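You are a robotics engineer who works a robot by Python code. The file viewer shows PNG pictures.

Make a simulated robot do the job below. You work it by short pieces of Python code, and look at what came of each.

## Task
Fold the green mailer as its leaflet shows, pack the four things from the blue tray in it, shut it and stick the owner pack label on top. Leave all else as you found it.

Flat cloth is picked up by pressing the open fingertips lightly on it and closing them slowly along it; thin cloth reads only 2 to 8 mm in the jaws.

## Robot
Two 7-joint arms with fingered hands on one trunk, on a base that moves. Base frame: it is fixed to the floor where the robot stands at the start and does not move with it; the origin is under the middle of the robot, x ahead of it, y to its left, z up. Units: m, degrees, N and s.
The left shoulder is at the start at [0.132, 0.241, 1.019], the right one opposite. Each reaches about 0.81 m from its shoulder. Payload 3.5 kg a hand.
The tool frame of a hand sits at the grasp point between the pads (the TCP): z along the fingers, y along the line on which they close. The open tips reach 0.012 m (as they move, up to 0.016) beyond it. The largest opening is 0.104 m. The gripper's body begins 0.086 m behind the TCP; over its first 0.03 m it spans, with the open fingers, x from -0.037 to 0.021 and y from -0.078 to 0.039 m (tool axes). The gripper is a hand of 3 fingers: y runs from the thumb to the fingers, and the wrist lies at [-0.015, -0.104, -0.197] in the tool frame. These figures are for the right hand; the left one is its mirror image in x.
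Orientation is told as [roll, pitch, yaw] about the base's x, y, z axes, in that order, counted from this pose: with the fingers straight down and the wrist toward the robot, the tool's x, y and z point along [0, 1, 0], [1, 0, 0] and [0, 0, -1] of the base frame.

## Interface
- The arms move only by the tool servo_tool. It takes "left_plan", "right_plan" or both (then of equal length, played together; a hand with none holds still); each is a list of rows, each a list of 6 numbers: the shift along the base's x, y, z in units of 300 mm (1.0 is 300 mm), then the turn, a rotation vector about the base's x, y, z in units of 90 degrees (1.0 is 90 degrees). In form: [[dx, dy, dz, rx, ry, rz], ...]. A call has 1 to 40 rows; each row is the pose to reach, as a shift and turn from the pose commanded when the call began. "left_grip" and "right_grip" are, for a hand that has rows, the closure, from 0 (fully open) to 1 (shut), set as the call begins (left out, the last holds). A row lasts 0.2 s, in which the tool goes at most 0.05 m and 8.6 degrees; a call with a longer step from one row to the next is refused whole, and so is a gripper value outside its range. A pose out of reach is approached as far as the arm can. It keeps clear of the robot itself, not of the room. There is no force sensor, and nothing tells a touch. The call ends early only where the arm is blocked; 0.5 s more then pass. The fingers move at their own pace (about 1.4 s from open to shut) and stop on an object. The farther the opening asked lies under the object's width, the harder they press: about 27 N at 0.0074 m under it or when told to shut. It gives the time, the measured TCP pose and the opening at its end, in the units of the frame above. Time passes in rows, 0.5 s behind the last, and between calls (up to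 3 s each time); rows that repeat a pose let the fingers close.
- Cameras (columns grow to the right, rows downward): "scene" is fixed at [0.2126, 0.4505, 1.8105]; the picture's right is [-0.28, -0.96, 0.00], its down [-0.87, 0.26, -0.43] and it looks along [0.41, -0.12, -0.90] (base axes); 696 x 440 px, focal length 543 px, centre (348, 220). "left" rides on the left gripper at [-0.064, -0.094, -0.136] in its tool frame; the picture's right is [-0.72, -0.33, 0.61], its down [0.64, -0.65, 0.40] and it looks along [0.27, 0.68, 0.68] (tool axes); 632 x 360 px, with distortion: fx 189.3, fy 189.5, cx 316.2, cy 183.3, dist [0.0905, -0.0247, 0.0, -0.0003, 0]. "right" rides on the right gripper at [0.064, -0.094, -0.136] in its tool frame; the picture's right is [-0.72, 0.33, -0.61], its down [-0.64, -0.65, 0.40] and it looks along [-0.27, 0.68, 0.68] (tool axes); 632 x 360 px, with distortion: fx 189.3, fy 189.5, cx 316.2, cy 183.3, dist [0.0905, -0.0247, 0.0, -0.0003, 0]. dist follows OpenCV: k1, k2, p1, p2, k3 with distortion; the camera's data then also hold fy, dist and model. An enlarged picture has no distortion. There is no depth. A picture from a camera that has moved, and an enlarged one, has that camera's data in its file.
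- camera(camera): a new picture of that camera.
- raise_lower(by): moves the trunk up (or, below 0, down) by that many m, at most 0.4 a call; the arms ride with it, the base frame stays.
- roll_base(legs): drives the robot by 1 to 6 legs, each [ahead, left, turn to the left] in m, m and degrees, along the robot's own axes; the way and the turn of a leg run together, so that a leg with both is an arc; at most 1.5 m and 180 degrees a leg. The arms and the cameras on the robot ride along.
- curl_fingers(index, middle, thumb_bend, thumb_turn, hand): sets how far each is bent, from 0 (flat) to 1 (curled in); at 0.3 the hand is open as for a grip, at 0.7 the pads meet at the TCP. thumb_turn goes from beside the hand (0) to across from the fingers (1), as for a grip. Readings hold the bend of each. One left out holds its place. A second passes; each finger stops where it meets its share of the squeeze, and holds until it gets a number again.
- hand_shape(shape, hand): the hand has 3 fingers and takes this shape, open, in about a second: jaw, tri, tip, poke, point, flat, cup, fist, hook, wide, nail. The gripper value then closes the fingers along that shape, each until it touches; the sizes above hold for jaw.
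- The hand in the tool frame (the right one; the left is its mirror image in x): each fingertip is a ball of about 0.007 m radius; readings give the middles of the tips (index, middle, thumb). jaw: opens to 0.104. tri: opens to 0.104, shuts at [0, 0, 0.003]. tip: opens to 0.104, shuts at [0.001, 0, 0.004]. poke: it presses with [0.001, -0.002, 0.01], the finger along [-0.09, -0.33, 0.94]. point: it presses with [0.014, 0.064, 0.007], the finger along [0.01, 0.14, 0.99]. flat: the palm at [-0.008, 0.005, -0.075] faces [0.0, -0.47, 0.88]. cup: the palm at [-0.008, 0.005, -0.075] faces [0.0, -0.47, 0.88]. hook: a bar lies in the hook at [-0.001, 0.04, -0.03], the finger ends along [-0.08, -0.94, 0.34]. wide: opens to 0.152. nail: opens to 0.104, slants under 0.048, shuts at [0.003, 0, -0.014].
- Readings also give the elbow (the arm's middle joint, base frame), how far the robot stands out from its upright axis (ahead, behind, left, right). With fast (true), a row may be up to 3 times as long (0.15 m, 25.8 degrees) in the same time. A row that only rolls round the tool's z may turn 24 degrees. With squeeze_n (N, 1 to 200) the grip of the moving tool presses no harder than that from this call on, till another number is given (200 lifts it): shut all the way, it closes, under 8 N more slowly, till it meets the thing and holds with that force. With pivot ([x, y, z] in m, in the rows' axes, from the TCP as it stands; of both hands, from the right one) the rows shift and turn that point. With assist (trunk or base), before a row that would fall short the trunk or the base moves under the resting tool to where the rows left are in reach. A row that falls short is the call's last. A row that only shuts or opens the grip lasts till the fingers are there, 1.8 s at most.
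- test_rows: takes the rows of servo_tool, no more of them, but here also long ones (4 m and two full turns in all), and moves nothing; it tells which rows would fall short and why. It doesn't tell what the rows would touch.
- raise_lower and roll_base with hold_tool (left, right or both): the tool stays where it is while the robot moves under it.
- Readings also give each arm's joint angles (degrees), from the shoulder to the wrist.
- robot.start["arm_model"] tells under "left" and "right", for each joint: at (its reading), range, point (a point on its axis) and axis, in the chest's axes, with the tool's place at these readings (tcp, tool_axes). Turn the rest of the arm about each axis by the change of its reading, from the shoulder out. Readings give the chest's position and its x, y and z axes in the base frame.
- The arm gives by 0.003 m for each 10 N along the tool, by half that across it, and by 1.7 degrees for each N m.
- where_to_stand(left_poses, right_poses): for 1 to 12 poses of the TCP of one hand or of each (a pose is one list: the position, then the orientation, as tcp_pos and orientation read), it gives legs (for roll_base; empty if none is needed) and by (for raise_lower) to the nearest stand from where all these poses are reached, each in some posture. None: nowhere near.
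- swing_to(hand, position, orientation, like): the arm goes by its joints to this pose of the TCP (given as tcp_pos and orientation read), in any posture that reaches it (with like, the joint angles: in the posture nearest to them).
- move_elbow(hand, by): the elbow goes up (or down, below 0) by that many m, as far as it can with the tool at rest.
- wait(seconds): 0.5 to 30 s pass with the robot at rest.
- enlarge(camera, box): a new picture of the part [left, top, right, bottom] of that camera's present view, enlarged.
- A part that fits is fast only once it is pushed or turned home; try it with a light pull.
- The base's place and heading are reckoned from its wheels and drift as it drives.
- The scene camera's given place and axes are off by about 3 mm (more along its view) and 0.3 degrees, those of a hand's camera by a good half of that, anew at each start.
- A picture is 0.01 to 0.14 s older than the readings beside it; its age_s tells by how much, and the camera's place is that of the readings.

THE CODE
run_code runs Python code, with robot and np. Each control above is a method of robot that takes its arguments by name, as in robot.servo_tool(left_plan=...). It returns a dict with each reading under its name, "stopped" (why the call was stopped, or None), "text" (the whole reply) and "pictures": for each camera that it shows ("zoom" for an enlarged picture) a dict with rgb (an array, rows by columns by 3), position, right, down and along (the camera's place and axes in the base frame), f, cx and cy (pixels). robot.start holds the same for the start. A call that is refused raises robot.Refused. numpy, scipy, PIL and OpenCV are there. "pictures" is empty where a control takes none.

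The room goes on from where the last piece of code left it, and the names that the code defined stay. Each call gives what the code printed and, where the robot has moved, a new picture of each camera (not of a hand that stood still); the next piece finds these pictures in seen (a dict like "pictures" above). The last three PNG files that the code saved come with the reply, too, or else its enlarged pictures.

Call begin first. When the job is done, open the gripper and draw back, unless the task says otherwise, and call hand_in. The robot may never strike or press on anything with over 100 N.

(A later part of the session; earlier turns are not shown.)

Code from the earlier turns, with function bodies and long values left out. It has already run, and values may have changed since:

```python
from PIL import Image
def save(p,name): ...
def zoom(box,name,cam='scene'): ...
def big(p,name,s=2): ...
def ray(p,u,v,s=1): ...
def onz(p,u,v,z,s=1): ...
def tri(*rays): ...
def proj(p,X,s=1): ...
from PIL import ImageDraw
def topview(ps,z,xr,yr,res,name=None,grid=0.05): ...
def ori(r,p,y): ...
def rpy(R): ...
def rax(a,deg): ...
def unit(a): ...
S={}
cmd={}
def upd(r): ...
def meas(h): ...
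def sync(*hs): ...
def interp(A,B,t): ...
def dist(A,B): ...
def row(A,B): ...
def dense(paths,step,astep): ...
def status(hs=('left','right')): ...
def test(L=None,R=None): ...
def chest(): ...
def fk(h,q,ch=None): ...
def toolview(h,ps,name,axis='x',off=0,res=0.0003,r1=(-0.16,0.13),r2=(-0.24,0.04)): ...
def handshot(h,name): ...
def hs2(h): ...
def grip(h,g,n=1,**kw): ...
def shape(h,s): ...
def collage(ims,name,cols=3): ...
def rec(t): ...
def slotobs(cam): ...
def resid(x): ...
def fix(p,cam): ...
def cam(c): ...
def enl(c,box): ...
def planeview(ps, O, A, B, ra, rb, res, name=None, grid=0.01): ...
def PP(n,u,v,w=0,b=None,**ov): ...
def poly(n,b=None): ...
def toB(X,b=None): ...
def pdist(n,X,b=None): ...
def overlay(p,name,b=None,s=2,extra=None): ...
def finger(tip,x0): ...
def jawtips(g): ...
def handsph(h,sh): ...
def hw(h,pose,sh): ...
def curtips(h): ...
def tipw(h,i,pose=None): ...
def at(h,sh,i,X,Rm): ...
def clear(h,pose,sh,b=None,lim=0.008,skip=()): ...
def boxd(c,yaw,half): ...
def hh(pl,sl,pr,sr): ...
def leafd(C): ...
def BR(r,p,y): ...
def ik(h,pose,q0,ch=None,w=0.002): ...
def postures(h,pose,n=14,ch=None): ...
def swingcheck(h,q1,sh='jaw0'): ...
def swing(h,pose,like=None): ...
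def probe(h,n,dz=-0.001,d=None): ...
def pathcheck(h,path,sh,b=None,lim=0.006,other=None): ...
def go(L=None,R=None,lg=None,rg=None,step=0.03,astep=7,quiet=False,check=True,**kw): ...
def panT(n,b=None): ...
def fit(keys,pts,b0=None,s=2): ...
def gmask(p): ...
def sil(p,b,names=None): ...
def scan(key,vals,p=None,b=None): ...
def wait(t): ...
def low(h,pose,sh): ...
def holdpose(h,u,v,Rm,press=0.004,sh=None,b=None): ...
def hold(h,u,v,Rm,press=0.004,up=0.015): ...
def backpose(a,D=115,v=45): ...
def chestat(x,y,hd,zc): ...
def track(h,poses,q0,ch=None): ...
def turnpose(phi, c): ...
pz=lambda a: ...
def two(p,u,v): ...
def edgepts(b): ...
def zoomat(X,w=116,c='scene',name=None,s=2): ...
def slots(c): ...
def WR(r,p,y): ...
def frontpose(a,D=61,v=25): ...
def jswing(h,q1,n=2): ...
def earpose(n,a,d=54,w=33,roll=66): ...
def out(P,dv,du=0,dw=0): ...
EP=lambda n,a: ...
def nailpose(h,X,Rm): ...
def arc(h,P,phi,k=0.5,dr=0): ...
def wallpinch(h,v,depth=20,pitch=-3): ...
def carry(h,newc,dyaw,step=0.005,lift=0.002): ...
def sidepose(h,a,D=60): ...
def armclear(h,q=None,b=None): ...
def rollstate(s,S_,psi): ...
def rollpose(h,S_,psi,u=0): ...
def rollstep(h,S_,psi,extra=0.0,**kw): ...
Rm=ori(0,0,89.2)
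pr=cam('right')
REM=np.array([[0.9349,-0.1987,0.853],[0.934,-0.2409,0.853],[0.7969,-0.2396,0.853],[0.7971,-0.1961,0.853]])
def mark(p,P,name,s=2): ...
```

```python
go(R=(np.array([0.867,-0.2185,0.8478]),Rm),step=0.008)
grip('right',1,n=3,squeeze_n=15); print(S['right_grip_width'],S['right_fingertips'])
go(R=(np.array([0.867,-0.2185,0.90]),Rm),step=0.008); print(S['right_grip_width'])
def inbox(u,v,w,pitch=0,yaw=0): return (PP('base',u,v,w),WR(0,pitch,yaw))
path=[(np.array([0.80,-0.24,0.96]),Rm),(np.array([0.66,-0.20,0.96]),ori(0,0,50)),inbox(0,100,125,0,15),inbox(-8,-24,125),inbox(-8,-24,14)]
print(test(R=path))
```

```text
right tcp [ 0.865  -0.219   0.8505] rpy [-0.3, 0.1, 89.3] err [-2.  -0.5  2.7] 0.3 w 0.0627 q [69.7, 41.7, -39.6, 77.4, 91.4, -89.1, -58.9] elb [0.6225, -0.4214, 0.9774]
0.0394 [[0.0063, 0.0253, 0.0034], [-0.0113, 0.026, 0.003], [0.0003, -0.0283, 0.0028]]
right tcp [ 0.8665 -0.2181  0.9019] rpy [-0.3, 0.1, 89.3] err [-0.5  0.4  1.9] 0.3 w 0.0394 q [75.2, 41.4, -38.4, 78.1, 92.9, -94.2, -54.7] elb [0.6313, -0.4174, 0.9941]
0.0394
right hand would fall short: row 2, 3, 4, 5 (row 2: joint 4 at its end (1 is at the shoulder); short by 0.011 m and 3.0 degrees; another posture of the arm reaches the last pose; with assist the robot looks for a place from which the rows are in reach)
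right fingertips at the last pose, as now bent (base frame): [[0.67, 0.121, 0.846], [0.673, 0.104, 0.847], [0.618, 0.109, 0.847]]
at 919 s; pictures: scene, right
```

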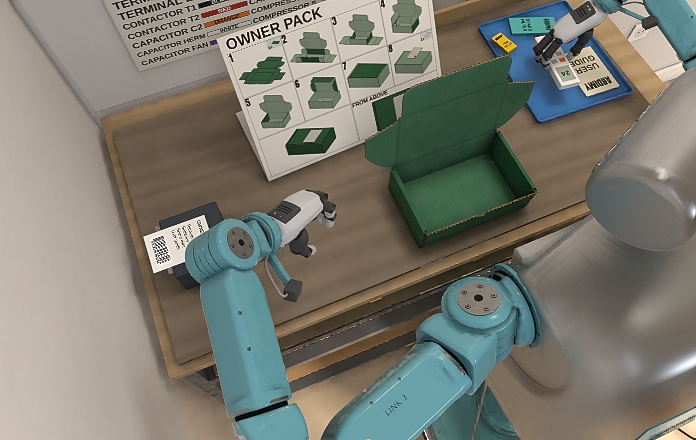

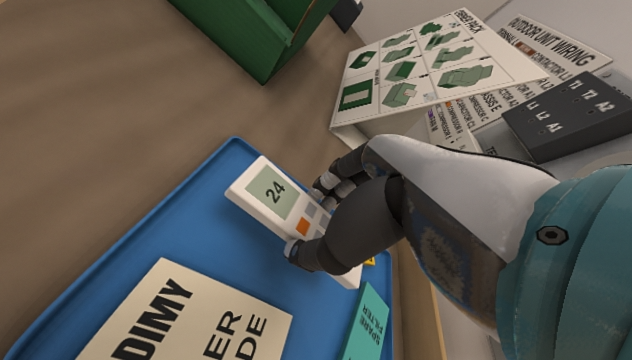

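```python
def tobox():
    upd(robot.raise_lower(by=0.16)); upd(robot.roll_base(legs=[[-0.13,0,0]])); sync()
def totray():
    upd(robot.roll_base(legs=[[0.13,0,0]])); upd(robot.raise_lower(by=-0.16)); sync()
tobox(); status(['right'])
path=[(np.array([0.66,-0.20,1.0]),ori(0,0,50)),inbox(5,100,125,0,15),inbox(-5,-24,115)]
go(R=path); overlay(cam('right'),'o1.png'); print(test(R=inbox(-8,-24,14)),S['right_grip_width'])
```

```text
right tcp [ 0.7355 -0.2322  1.0611] rpy [0.0, 0.2, 89.4] err [0. 0. 0.] 0.0 w 0.0386 q [71.8, 28.2, -29.5, 57.2, 78.7, -101.3, -65.2] elb [0.4875, -0.3737, 1.1632]
right tcp [0.6457 0.112  0.9503] rpy [0.0, -0.1, 6.4] err [ 1.3 -0.4  1. ] 0.2 w 0.0388 q [57.5, -10.4, -61.3, 74.7, 8.6, -90.7, 61.3] elb [0.4477, -0.1707, 1.0831]
every row is in reach
right fingertips at the last pose, as now bent (base frame): [[0.671, 0.121, 0.845], [0.673, 0.104, 0.846], [0.619, 0.11, 0.846]] 0.0388
at 928 s; pictures: scene, right, left, o1.png
```

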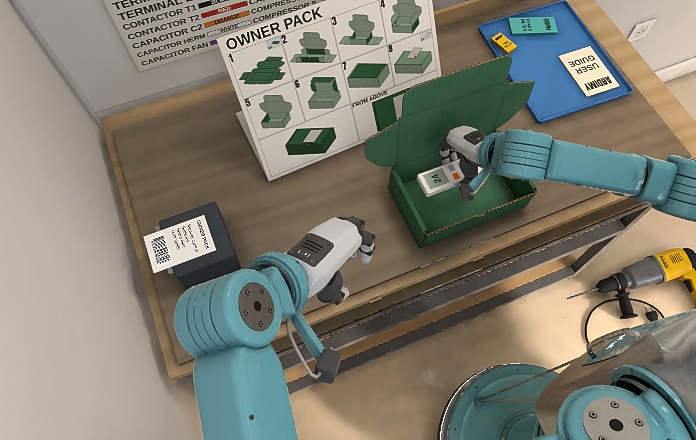

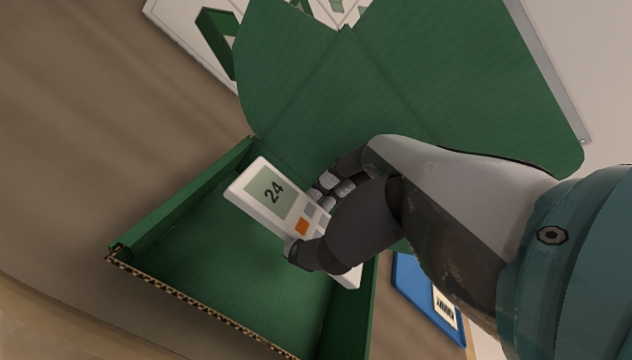

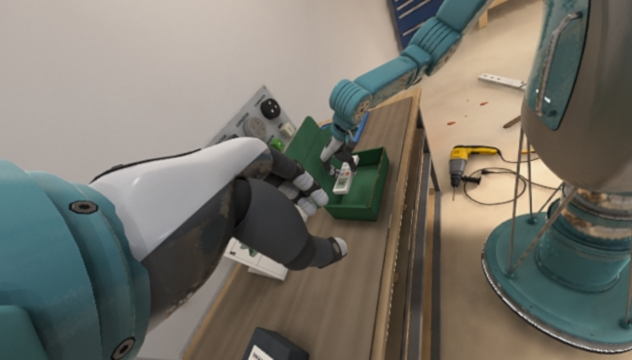

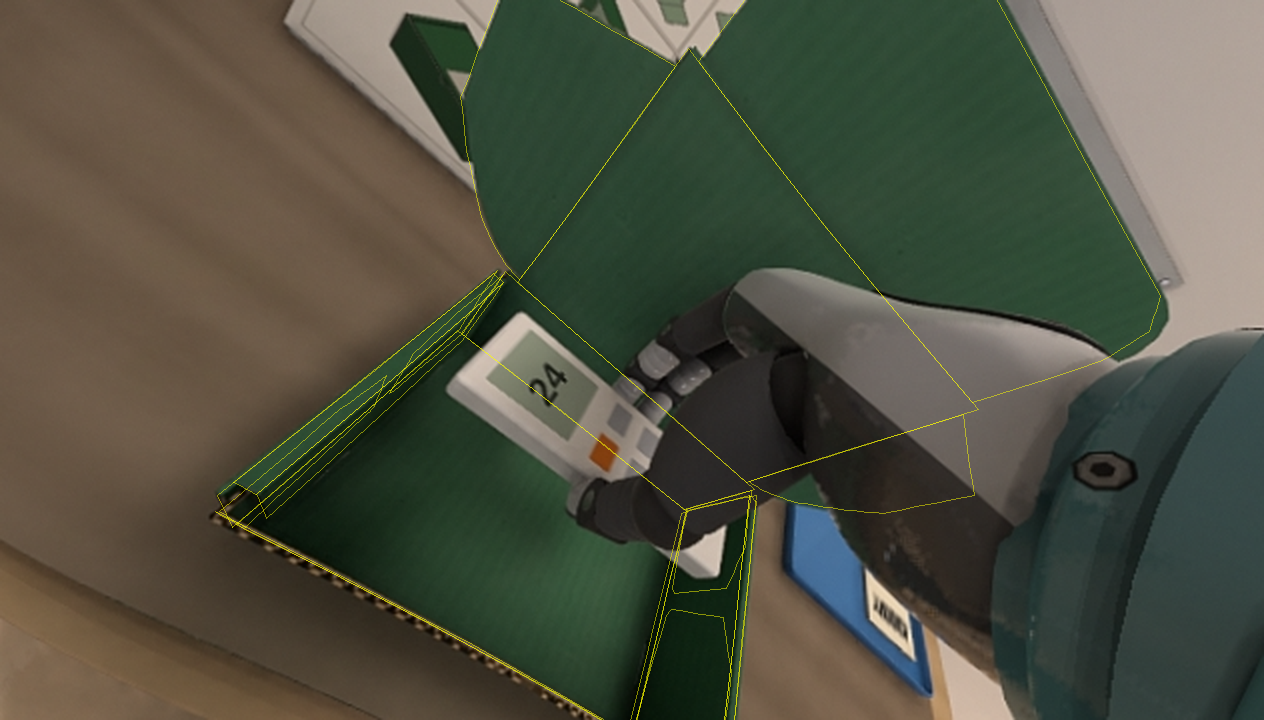

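```python
go(R=inbox(-8,-24,14.5),step=0.012)
grip('right',0.42); wait(0.3)
go(R=inbox(-6,-24,45),step=0.012,quiet=True); grip('right',1,squeeze_n=10)
go(R=[inbox(28,-26,45,4),inbox(28,-26,15,4),inbox(-14,-26,15,2),inbox(-5,-26,16,2),inbox(0,-24,110)],step=0.008)
go(R=[inbox(10,120,140,0,20),(np.array([0.70,-0.22,1.04]),ori(0,0,20))],quiet=True)
zoomat(PP('base',0,0,20),170,'scene','z1.png')
```

```text
right tcp [0.6469 0.1118 0.8482] rpy [0.0, -0.1, 6.4] err [-0.5 -0.9 -0.6] 0.2 w 0.0388 q [60.0, -8.7, -80.7, 61.3, 16.8, -73.1, 75.1] elb [0.4472, -0.1736, 1.0878]
right tcp [0.638  0.1119 0.9436] rpy [0.0, -0.2, 6.4] err [-1.4  0.  -0.7] 0.3 w 0.0 q [74.0, -4.8, -85.0, 75.9, 31.3, -84.3, 80.5] elb [0.4878, -0.1907, 1.148]
at 946 s; pictures: scene, right, z1.png
```

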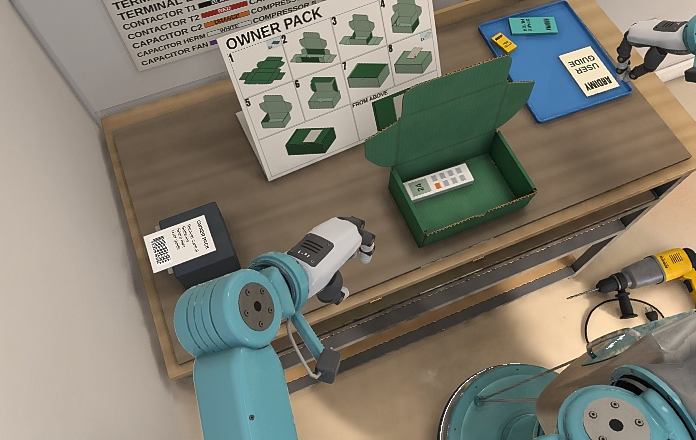

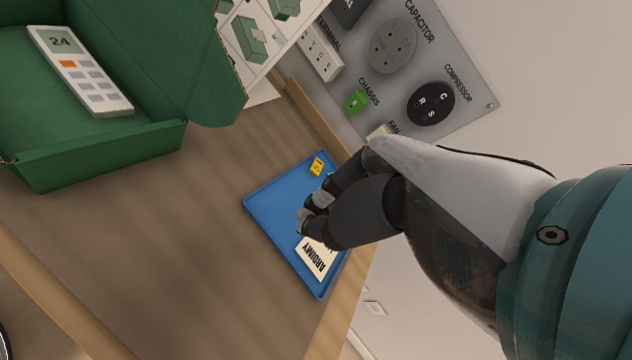

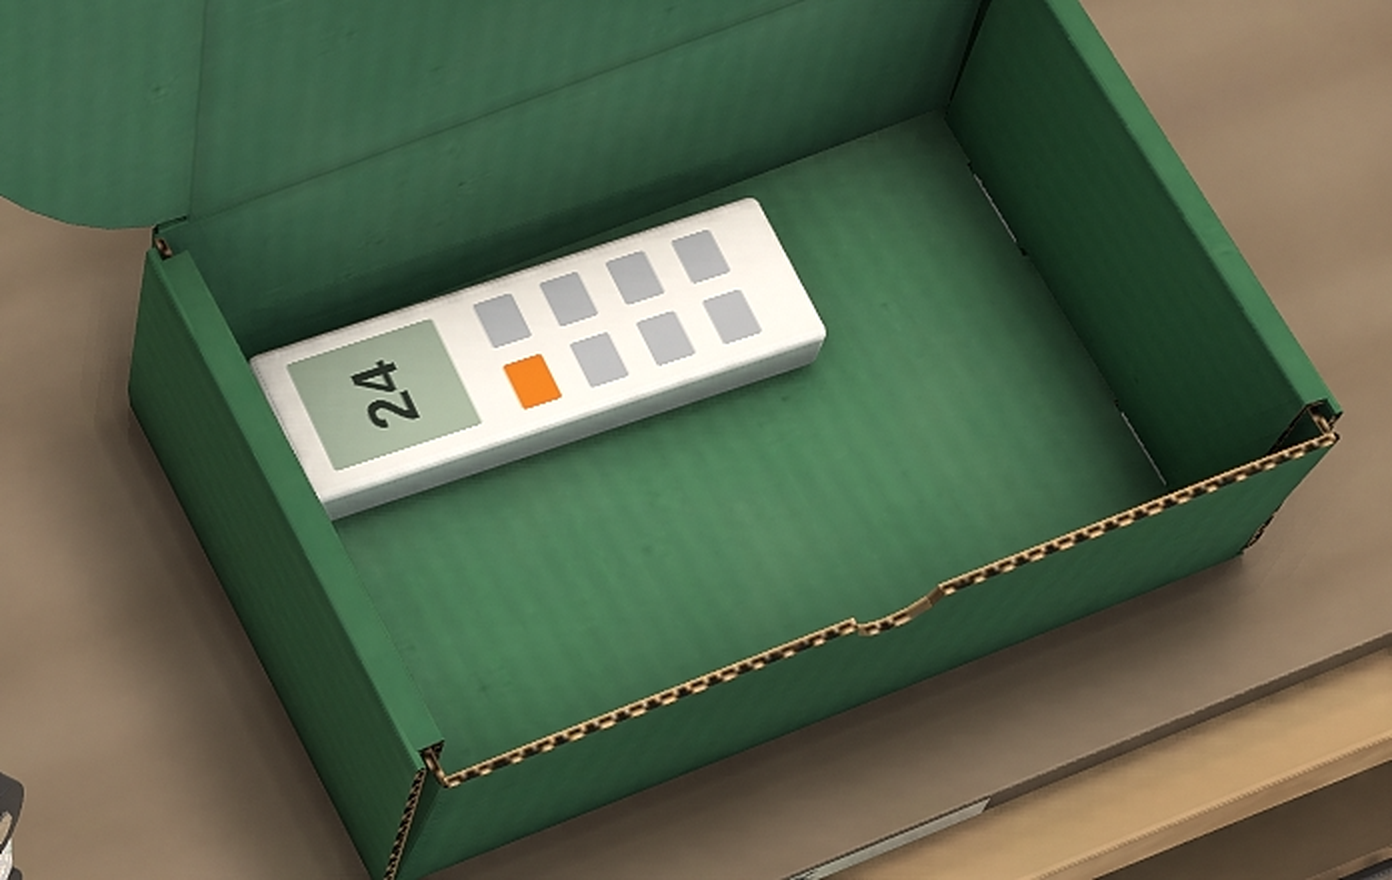

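```python
go(R=(np.array([0.70,-0.24,1.10]),ori(0,0,5)),quiet=True); totray(); grip('right',0.45,squeeze_n=12)
FIL=np.array([[1.0569,-0.2084,0.8468],[1.0282,-0.3143,0.8468],[0.9805,-0.3014,0.8468],[1.0099,-0.1954,0.8468]])
CEL=np.array([[1.007,-0.1423,0.8496],[1.0173,-0.1698,0.8496],[0.9668,-0.1879,0.8496],[0.9577,-0.1619,0.8496]])
Rm=ori(0,0,-15.3); c=FIL.mean(0)
go(R=(np.r_[c[:2],0.885],Rm)); print(test(R=(np.r_[c[:2],0.846],Rm)))
mark(zoomat(np.array([1.0,-0.22,0.85]),260,'right'),np.vstack([FIL,CEL]),'o1.png')
```

```text
right tcp [ 1.0162 -0.2544  0.8821] rpy [-0.1, 0.1, -15.2] err [-2.7  0.5 -2.9] 0.2 w 0.0554 q [81.8, 29.3, -48.1, 66.0, 33.0, -81.6, 43.2] elb [0.6667, -0.3566, 1.0097]
every row is in reach
right fingertips at the last pose, as now bent (base frame): [[1.053, -0.259, 0.84], [1.049, -0.275, 0.84], [0.982, -0.245, 0.841]]
at 955 s; pictures: scene, right, left, o1.png
```

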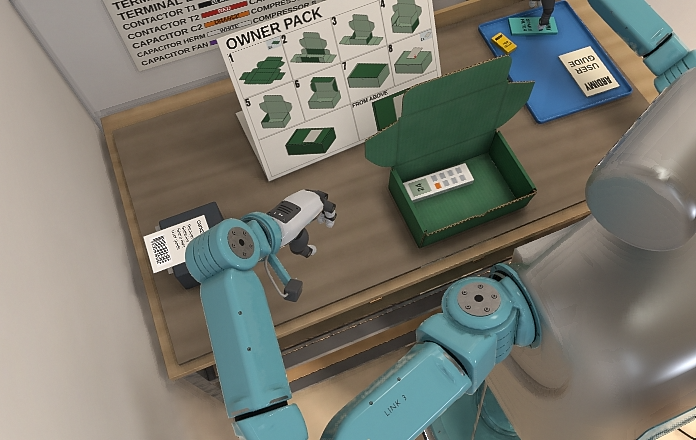

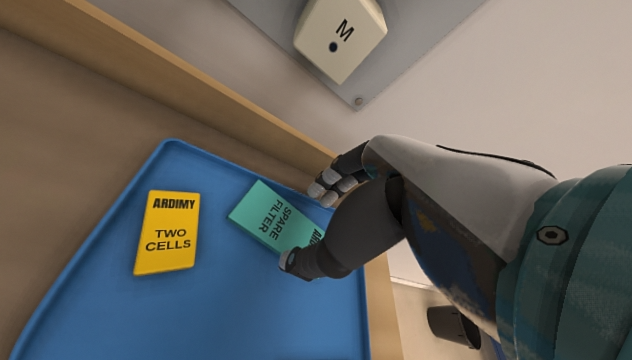

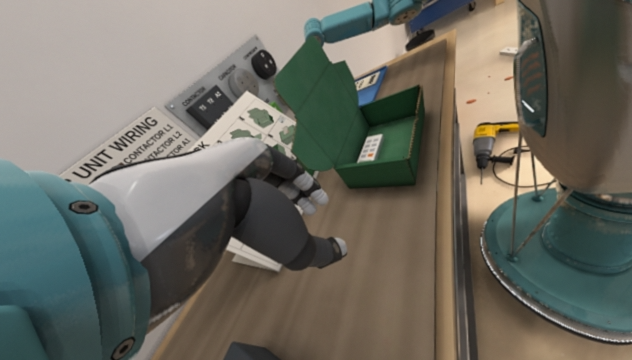

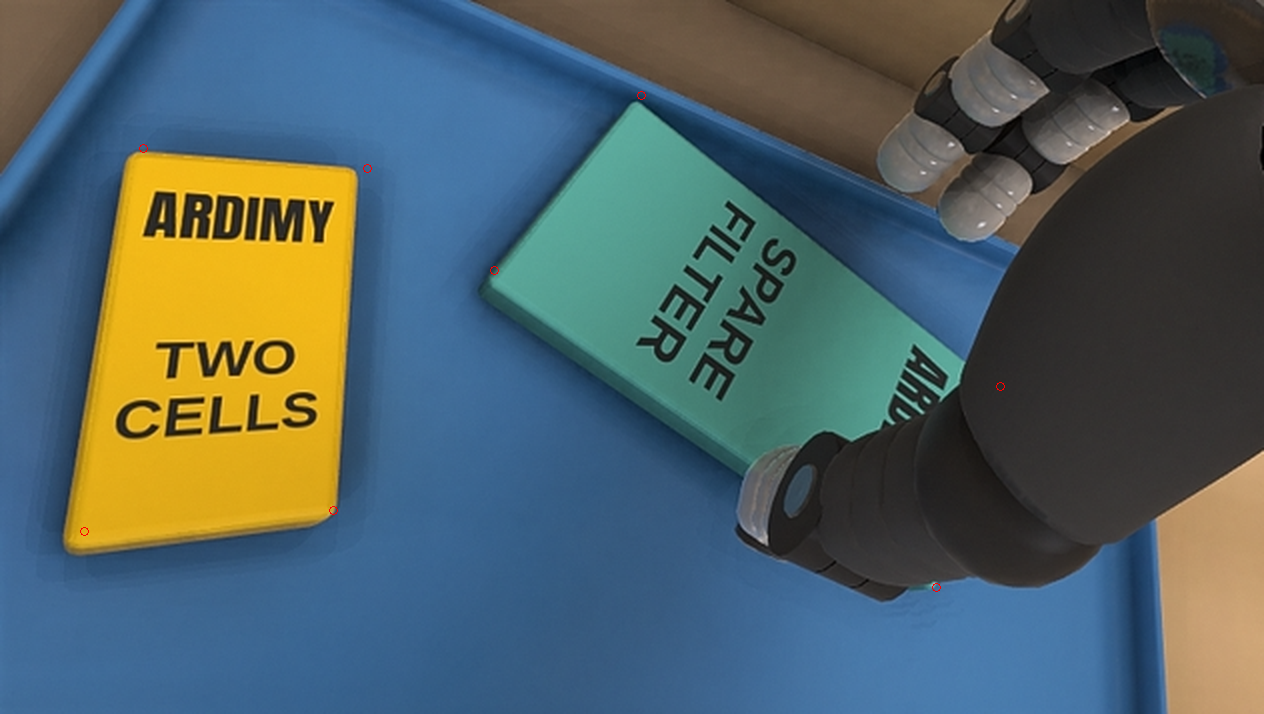

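```python
go(R=(np.r_[c[:2],0.853],Rm),step=0.008)
probe('right',3,-0.002)
```

```text
right tcp [ 1.0161 -0.255   0.8504] rpy [-0.2, -0.1, -15.1] err [-2.8 -0.1 -2.6] 0.3 w 0.0554 q [78.5, 29.2, -48.4, 65.5, 31.5, -78.1, 44.2] elb [0.6612, -0.3548, 0.9928]
[ 1.0189 -0.2549  0.851 ] [-2.4  0.1 -1.9] [-0.2 -0.   0.1] tipz [0.8454 0.8454 0.846 ] [[0.006, 0.0358, 0.0037], [-0.0107, 0.0357, 0.0038], [-0.0006, -0.036, 0.003]]
[ 1.0189 -0.2549  0.849 ] [-1.9 -0.6 -1.2] [-0.2 -0.   0.1] tipz [0.8441 0.8441 0.8447] [[0.006, 0.0358, 0.0037], [-0.0107, 0.0357, 0.0038], [-0.0006, -0.036, 0.003]]
[ 1.0189 -0.2549  0.847 ] [-1.6 -0.5  0.5] [-0.1 -0.2  0.1] tipz [0.8433 0.8436 0.8444] [[0.0067, 0.0359, 0.0043], [-0.0114, 0.0343, 0.004], [-0.0006, -0.036, 0.003]]
at 958 s; pictures: scene, right
```

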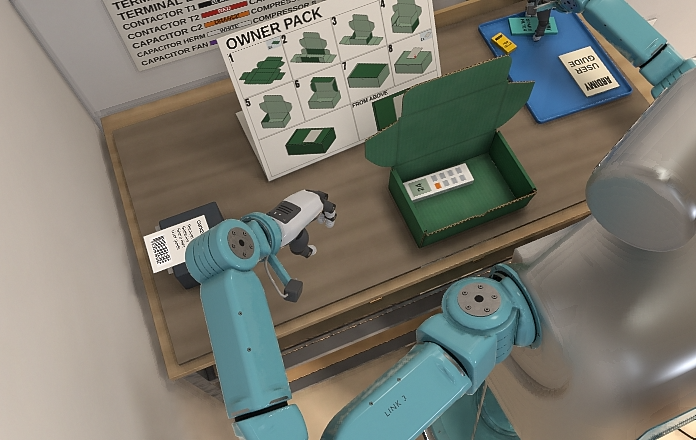

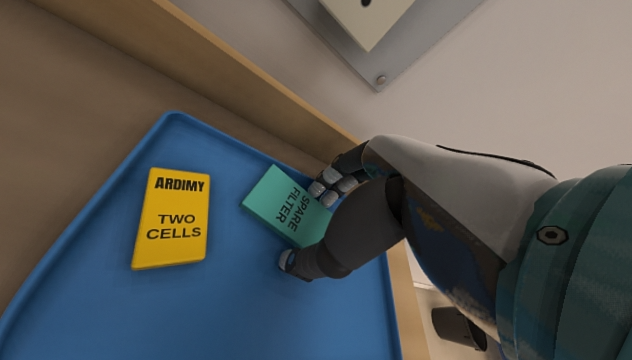

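```python
go(R=(np.r_[c[:2],0.8485],Rm),quiet=True)
grip('right',1,n=3,squeeze_n=10); print(S['right_grip_width'],S['right_fingertips'])
go(R=(np.r_[c[:2],0.885],Rm),step=0.006); print(S['right_grip_width'])
assert S['right_grip_width']>0.035
go(R=(np.array([0.88,-0.25,0.91]),Rm),quiet=True); tobox()
go(R=[(np.array([0.66,-0.20,1.0]),ori(0,0,20)),inbox(10,100,125,0,10),inbox(16,-38,110)]); overlay(cam('right'),'o1.png'); print(S['right_grip_width'])
print(clear('right',inbox(17,-38,12,2),jawtips(0.42),lim=0.008,skip=('idxT','midT','thT')))
```

```text
0.0454 [[0.0056, 0.0288, 0.0037], [-0.0107, 0.0291, 0.0042], [0.0002, -0.0317, 0.0027]]
right tcp [ 1.0171 -0.2558  0.8833] rpy [-0.2, -0.1, -15.2] err [-1.8 -0.9 -1.7] 0.2 w 0.0439 q [82.4, 29.8, -49.3, 66.3, 33.8, -81.2, 43.8] elb [0.6699, -0.3602, 1.0092]
0.0439
right tcp [0.6221 0.1224 0.9428] rpy [0.1, -0.1, 6.1] err [ 0.1 -1.7 -1.5] 0.2 w 0.0441 q [59.1, -10.2, -68.1, 76.5, 11.9, -91.9, 68.2] elb [0.4482, -0.1688, 1.0883]
0.0441
{('base', 'idx'): 5, ('base', 'mid'): 5, ('F', 'th'): 2, ('table', 'idx'): 7, ('table', 'mid'): 6}
at 971 s; pictures: scene, right, left, o1.png
```

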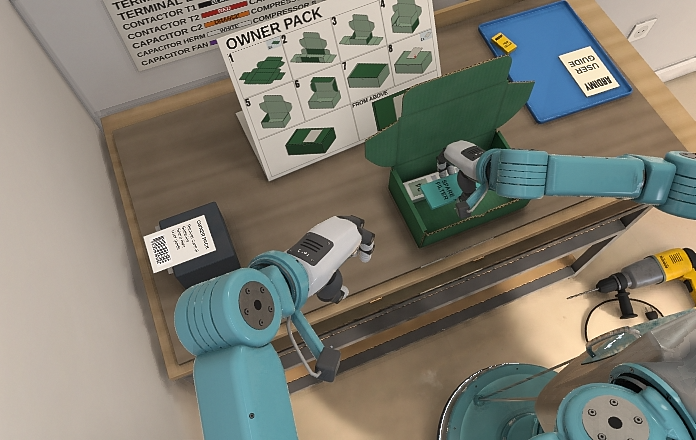

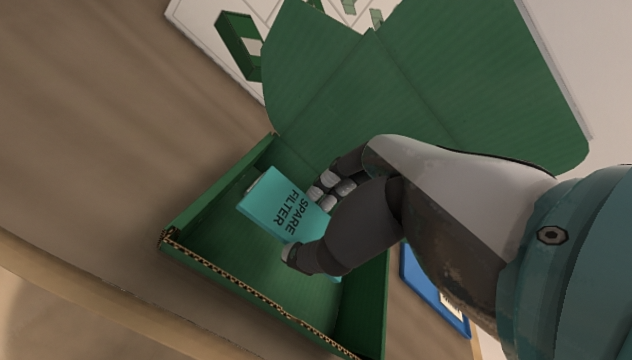

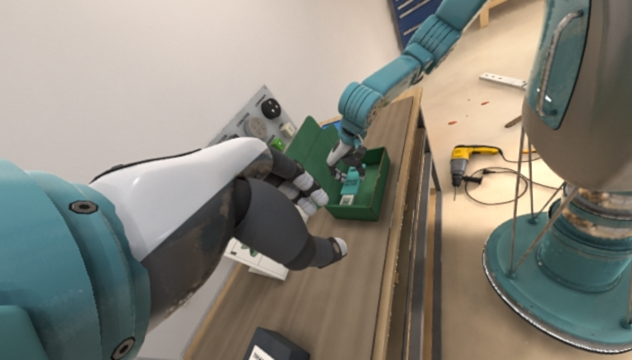

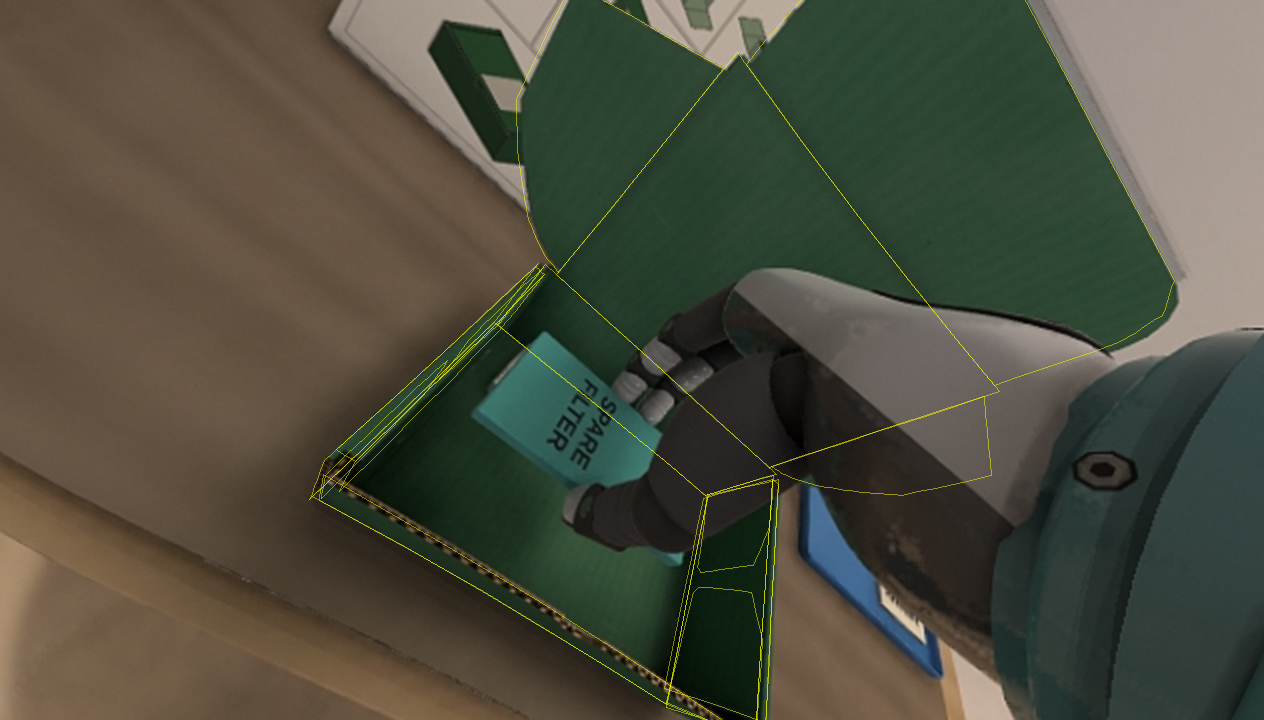

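```python
go(R=[inbox(17,-36,50,2),inbox(18,-36,13.5,2)],step=0.01)
grip('right',0.47); wait(0.3)
go(R=inbox(17,-36,110,2),step=0.012,quiet=True)
go(R=[inbox(10,120,150,0,15),(np.array([0.70,-0.22,1.10]),ori(0,0,20))],quiet=True)
zoomat(PP('base',0,0,20),170,'scene','z1.png')
totray(); grip('right',0.36)
Rm=ori(0,0,20.3); c=CEL.mean(0)+[-0.0005,0.0005,0]
go(R=[(np.array([0.90,-0.21,0.92]),Rm),(np.r_[c[:2],0.885],Rm)])
mark(zoomat(np.array([0.98,-0.17,0.85]),260,'right'),CEL,'o1.png')
```

```text
right tcp [0.6204 0.1225 0.8524] rpy [0.0, 1.1, 6.1] err [0.2 0.7 4.6] 0.9 w 0.0444 q [61.4, -9.7, -84.9, 64.3, 20.0, -76.4, 79.6] elb [0.4517, -0.1699, 1.0921]
right tcp [ 0.9861 -0.1649  0.8837] rpy [0.0, 0.4, 20.3] err [-0.6  0.1 -1.3] 0.4 w 0.0653 q [80.9, 29.9, -50.0, 74.2, 51.1, -74.6, 17.2] elb [0.6682, -0.3578, 1.0024]
at 989 s; pictures: scene, right, left, z1.png, o1.png
```

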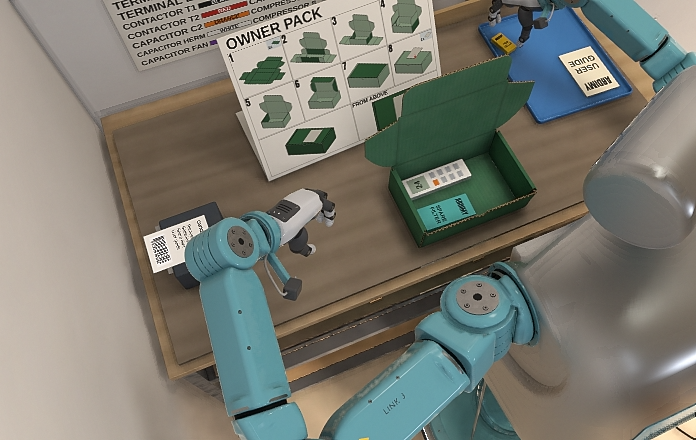

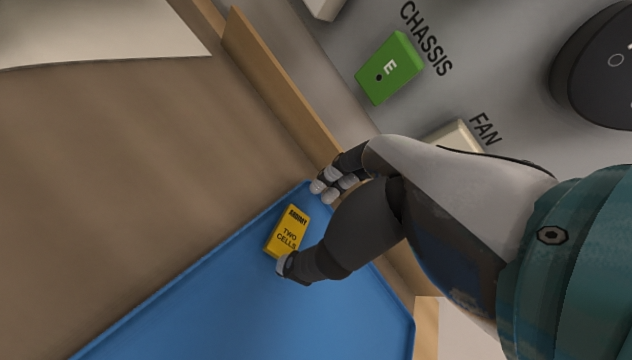

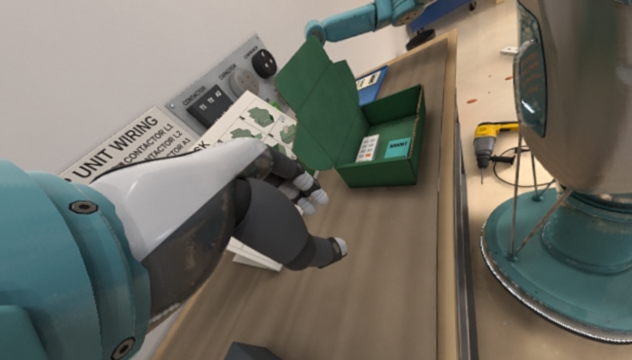

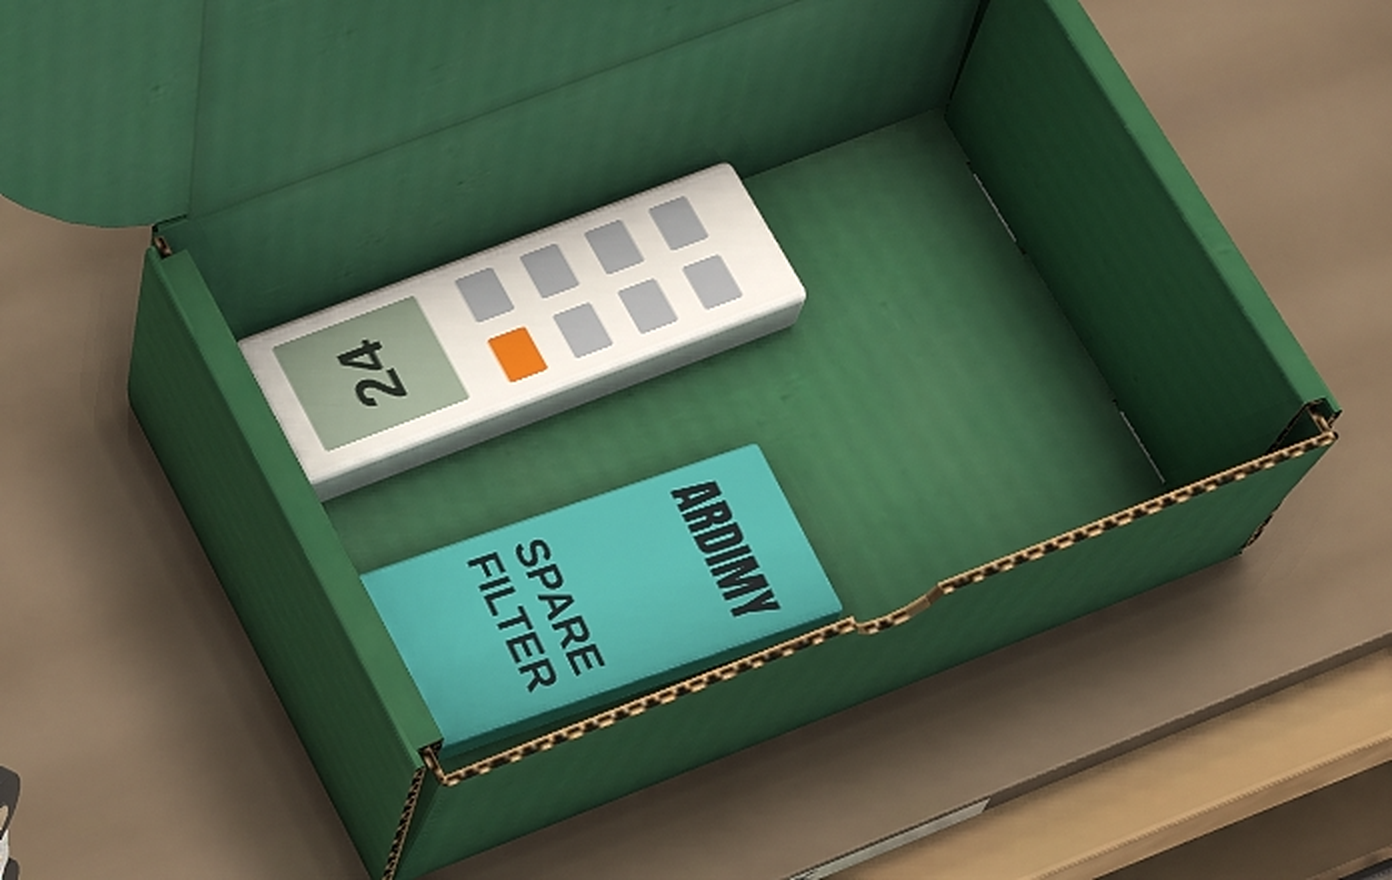

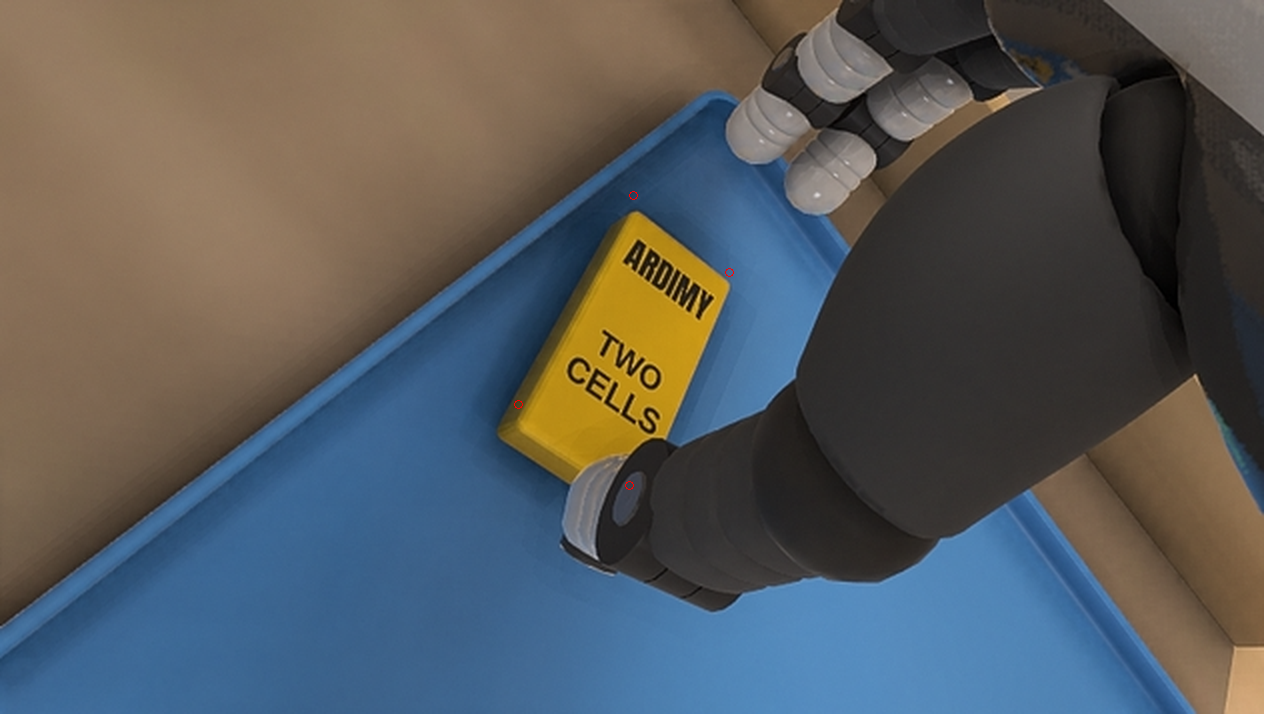

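```python
p=zoomat(np.array([0.98,-0.17,0.85]),260,'right')
d=np.mean([onz(p,634,209,0.8496,2)-CEL[0],onz(p,731,281,0.8496,2)-CEL[1],onz(p,517,420,0.8496,2)-CEL[3]],0); print(d)
c=CEL.mean(0)+d+rax([0,0,1],20.3)@[0,0.0015,0]
go(R=(np.r_[c[:2],0.8495],Rm),step=0.008)
grip('right',1,n=3,squeeze_n=10); print(S['right_grip_width'],S['right_fingertips'])
go(R=(np.r_[c[:2],0.885],Rm),step=0.006); print(S['right_grip_width'])
assert S['right_grip_width']>0.04
go(R=(np.array([0.88,-0.23,0.91]),Rm),quiet=True); tobox()
go(R=[(np.array([0.66,-0.20,1.0]),ori(0,0,20)),inbox(10,120,125,0,10),inbox(0,70,105)]); overlay(cam('right'),'o1.png'); print(S['right_grip_width'])
print(clear('right',inbox(0,70,13),jawtips(0.36),lim=0.01,skip=('idxT','midT','thT')))
```

```text
[-0.0016 -0.0021  0.    ]
right tcp [ 0.9835 -0.1655  0.8486] rpy [0.0, 0.3, 20.3] err [-1.5  0.7 -0.9] 0.3 w 0.0653 q [76.9, 30.2, -50.5, 74.4, 49.2, -70.8, 17.5] elb [0.6595, -0.3623, 0.9819]
0.0495 [[0.0062, 0.0307, 0.004], [-0.011, 0.0319, 0.0047], [-0.0002, -0.0341, 0.0026]]
right tcp [ 0.9836 -0.1646  0.8841] rpy [0.0, 0.3, 20.3] err [-1.4  1.6 -0.9] 0.3 w 0.0491 q [80.3, 30.1, -49.3, 75.1, 50.6, -75.0, 17.4] elb [0.6668, -0.3607, 0.9994]
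0.0491
right tcp [0.6514 0.0184 0.9396] rpy [-0.1, -0.1, 6.3] err [ 1.8 -0.   0.3] 0.2 w 0.0493 q [51.8, 5.6, -58.2, 93.6, 11.1, -93.6, 58.0] elb [0.4453, -0.2571, 1.0524]
0.0493
{('base', 'idx'): 8, ('base', 'mid'): 7, ('table', 'idx'): 10, ('table', 'mid'): 9}
at 1003 s; pictures: scene, right, left, o1.png
```

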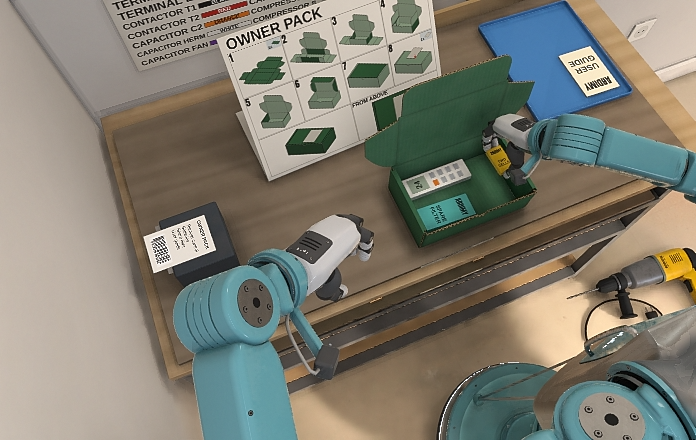

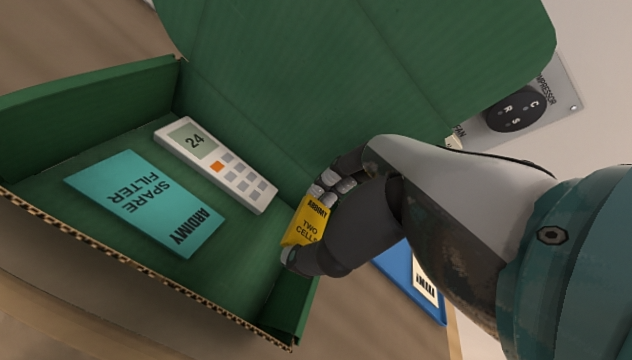

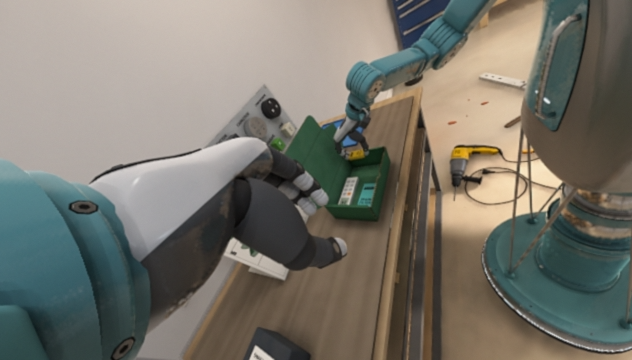

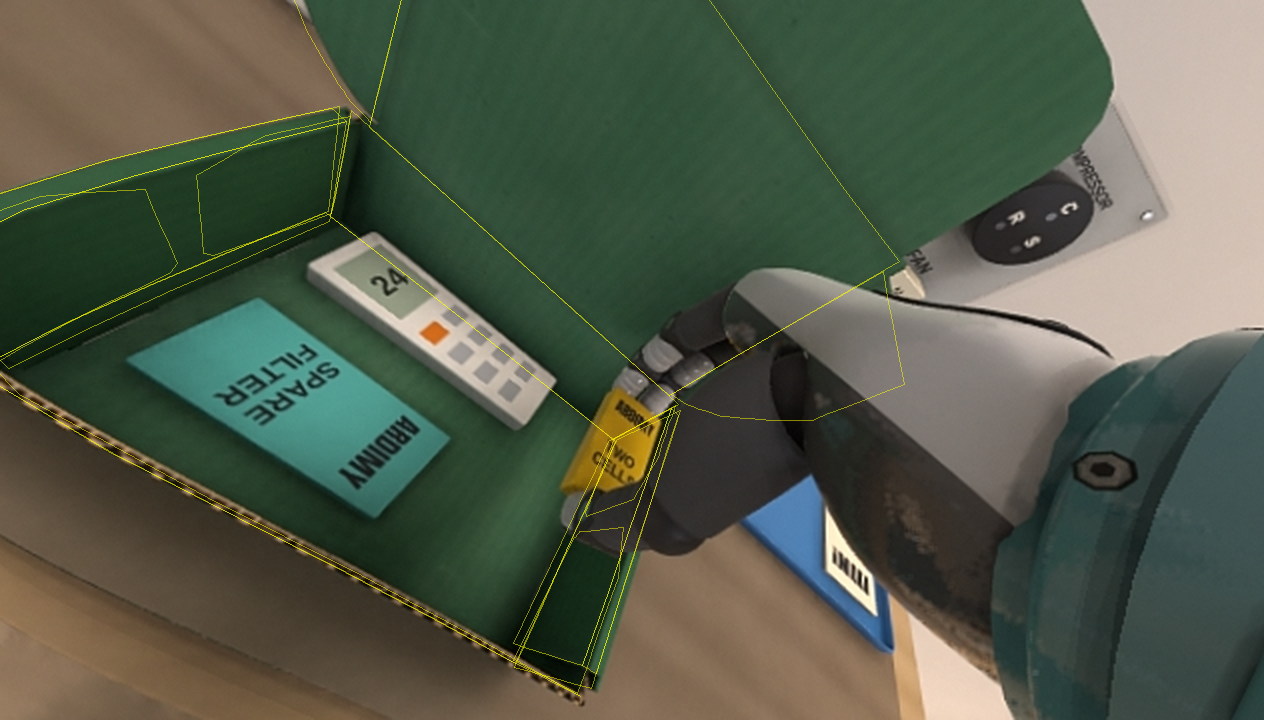

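```python
go(R=inbox(0,70,13.5),step=0.01)
grip('right',0.38); wait(0.3)
go(R=inbox(0,70,110),step=0.012,quiet=True)
go(R=[inbox(10,130,150,0,15),(np.array([0.70,-0.26,1.10]),ori(0,0,10))],quiet=True)
totray(); grip('right',0); shape('right','wide'); grip('right',0.08,squeeze_n=7)
Rm=ori(0,-1.0,4.7)
go(R=(np.array([0.868,-0.3205,0.875]),Rm))
GU=np.array([[0.9299,-0.2726,0.8413],[0.9368,-0.3569,0.8413],[0.8125,-0.3675,0.8413],[0.8051,-0.2827,0.8413]])
p=cam('right'); mark(p,GU,'o1.png'); zs=zoomat(np.array([0.871,-0.32,0.84]),116,'scene'); mark(zs,GU,'o2.png')
```

```text
right tcp [0.652  0.0175 0.847 ] rpy [-0.1, -0.1, 6.2] err [ 2.4 -0.9 -0.8] 0.1 w 0.0493 q [45.7, 5.7, -62.7, 83.3, 5.7, -79.6, 61.2] elb [0.4263, -0.2551, 1.0303]
right tcp [ 0.8669 -0.3198  0.873 ] rpy [-0.2, -1.0, 4.6] err [-1.1  0.7 -2. ] 0.2 w 0.1395 q [45.7, 51.5, -15.8, 111.8, 45.4, -87.0, 27.5] elb [0.5471, -0.4715, 0.9367]
at 1022 s; pictures: scene, right, left, o1.png, o2.png
```

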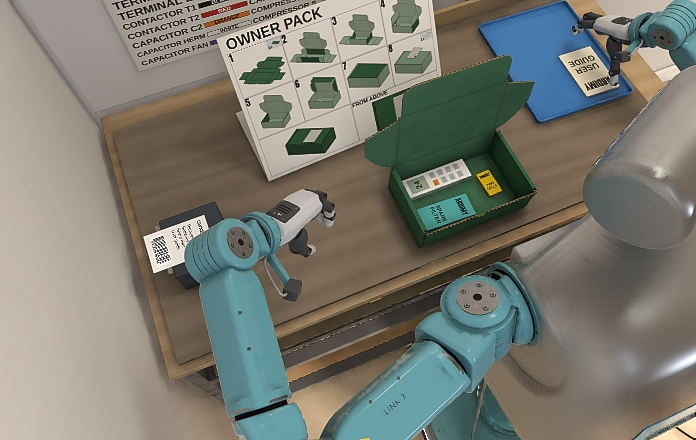

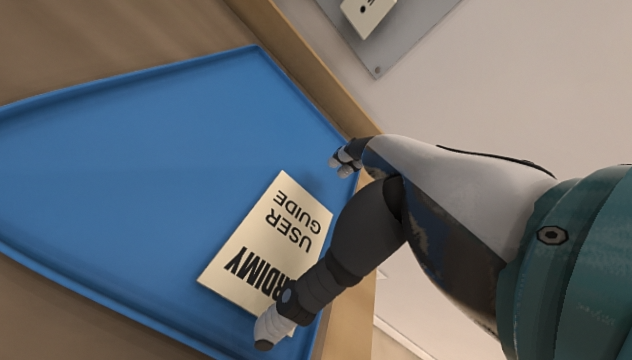

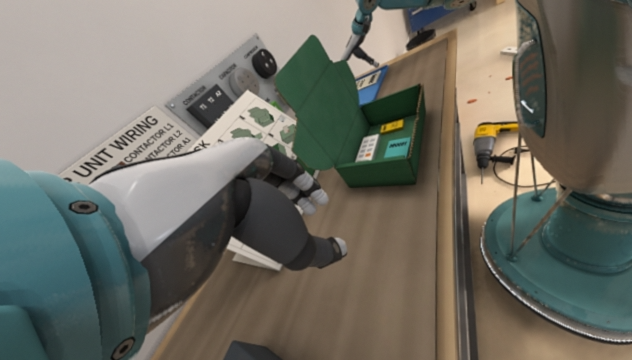

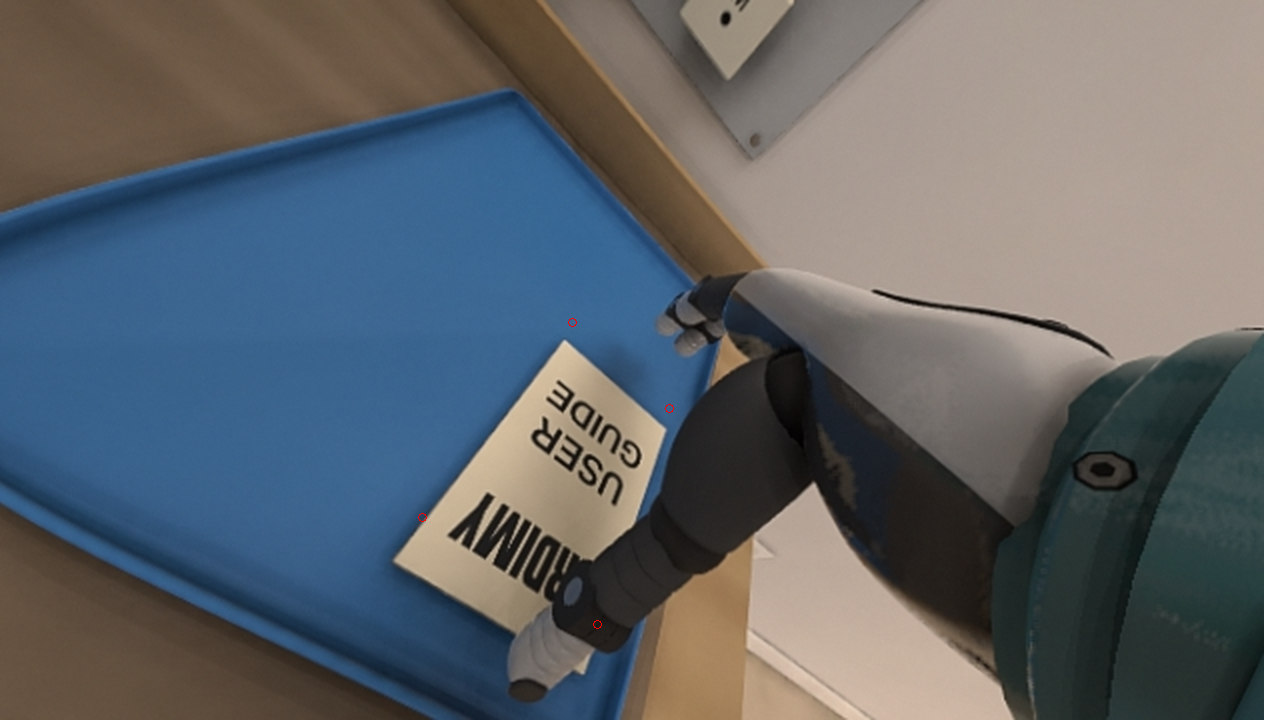

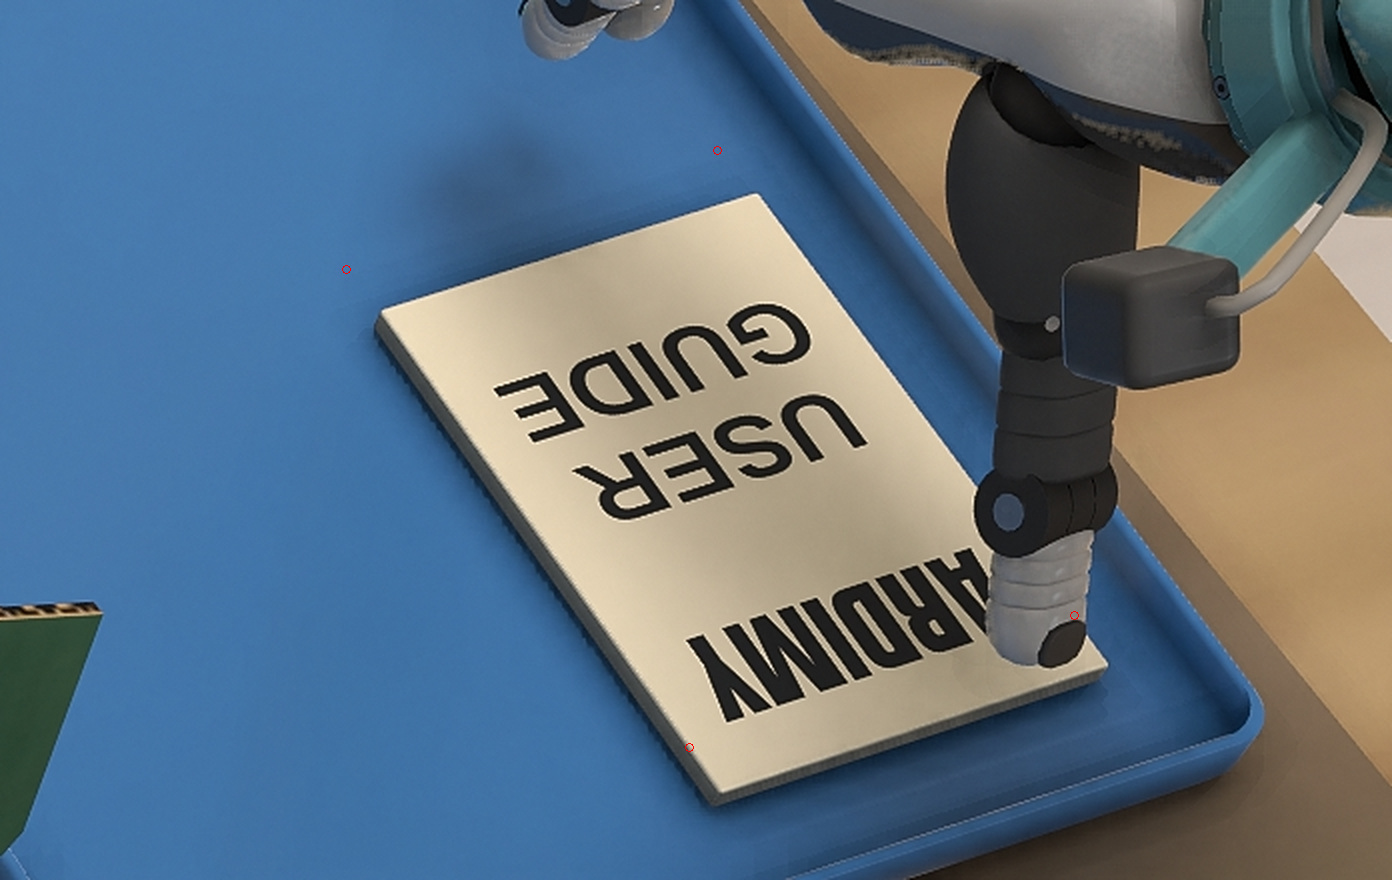

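```python
status()
import inspect
```

```text
left tcp [0.5608 0.3914 1.0296] rpy [-10.2, -10.2, -43.6] err [ 1.5 -0.9 -2.8] 0.1 w 0.0353 q [81.5, 116.6, -53.9, 117.5, 146.1, -71.8, -44.7] elb [0.22, 0.4959, 1.1481]
right tcp [ 0.8669 -0.3198  0.873 ] rpy [-0.2, -1.0, 4.6] err [-1.1  0.7 -2. ] 0.2 w 0.1395 q [45.7, 51.5, -15.8, 111.8, 45.4, -87.0, 27.5] elb [0.5471, -0.4715, 0.9367]
at 1022 s; pictures: none, as the robot has not moved
```

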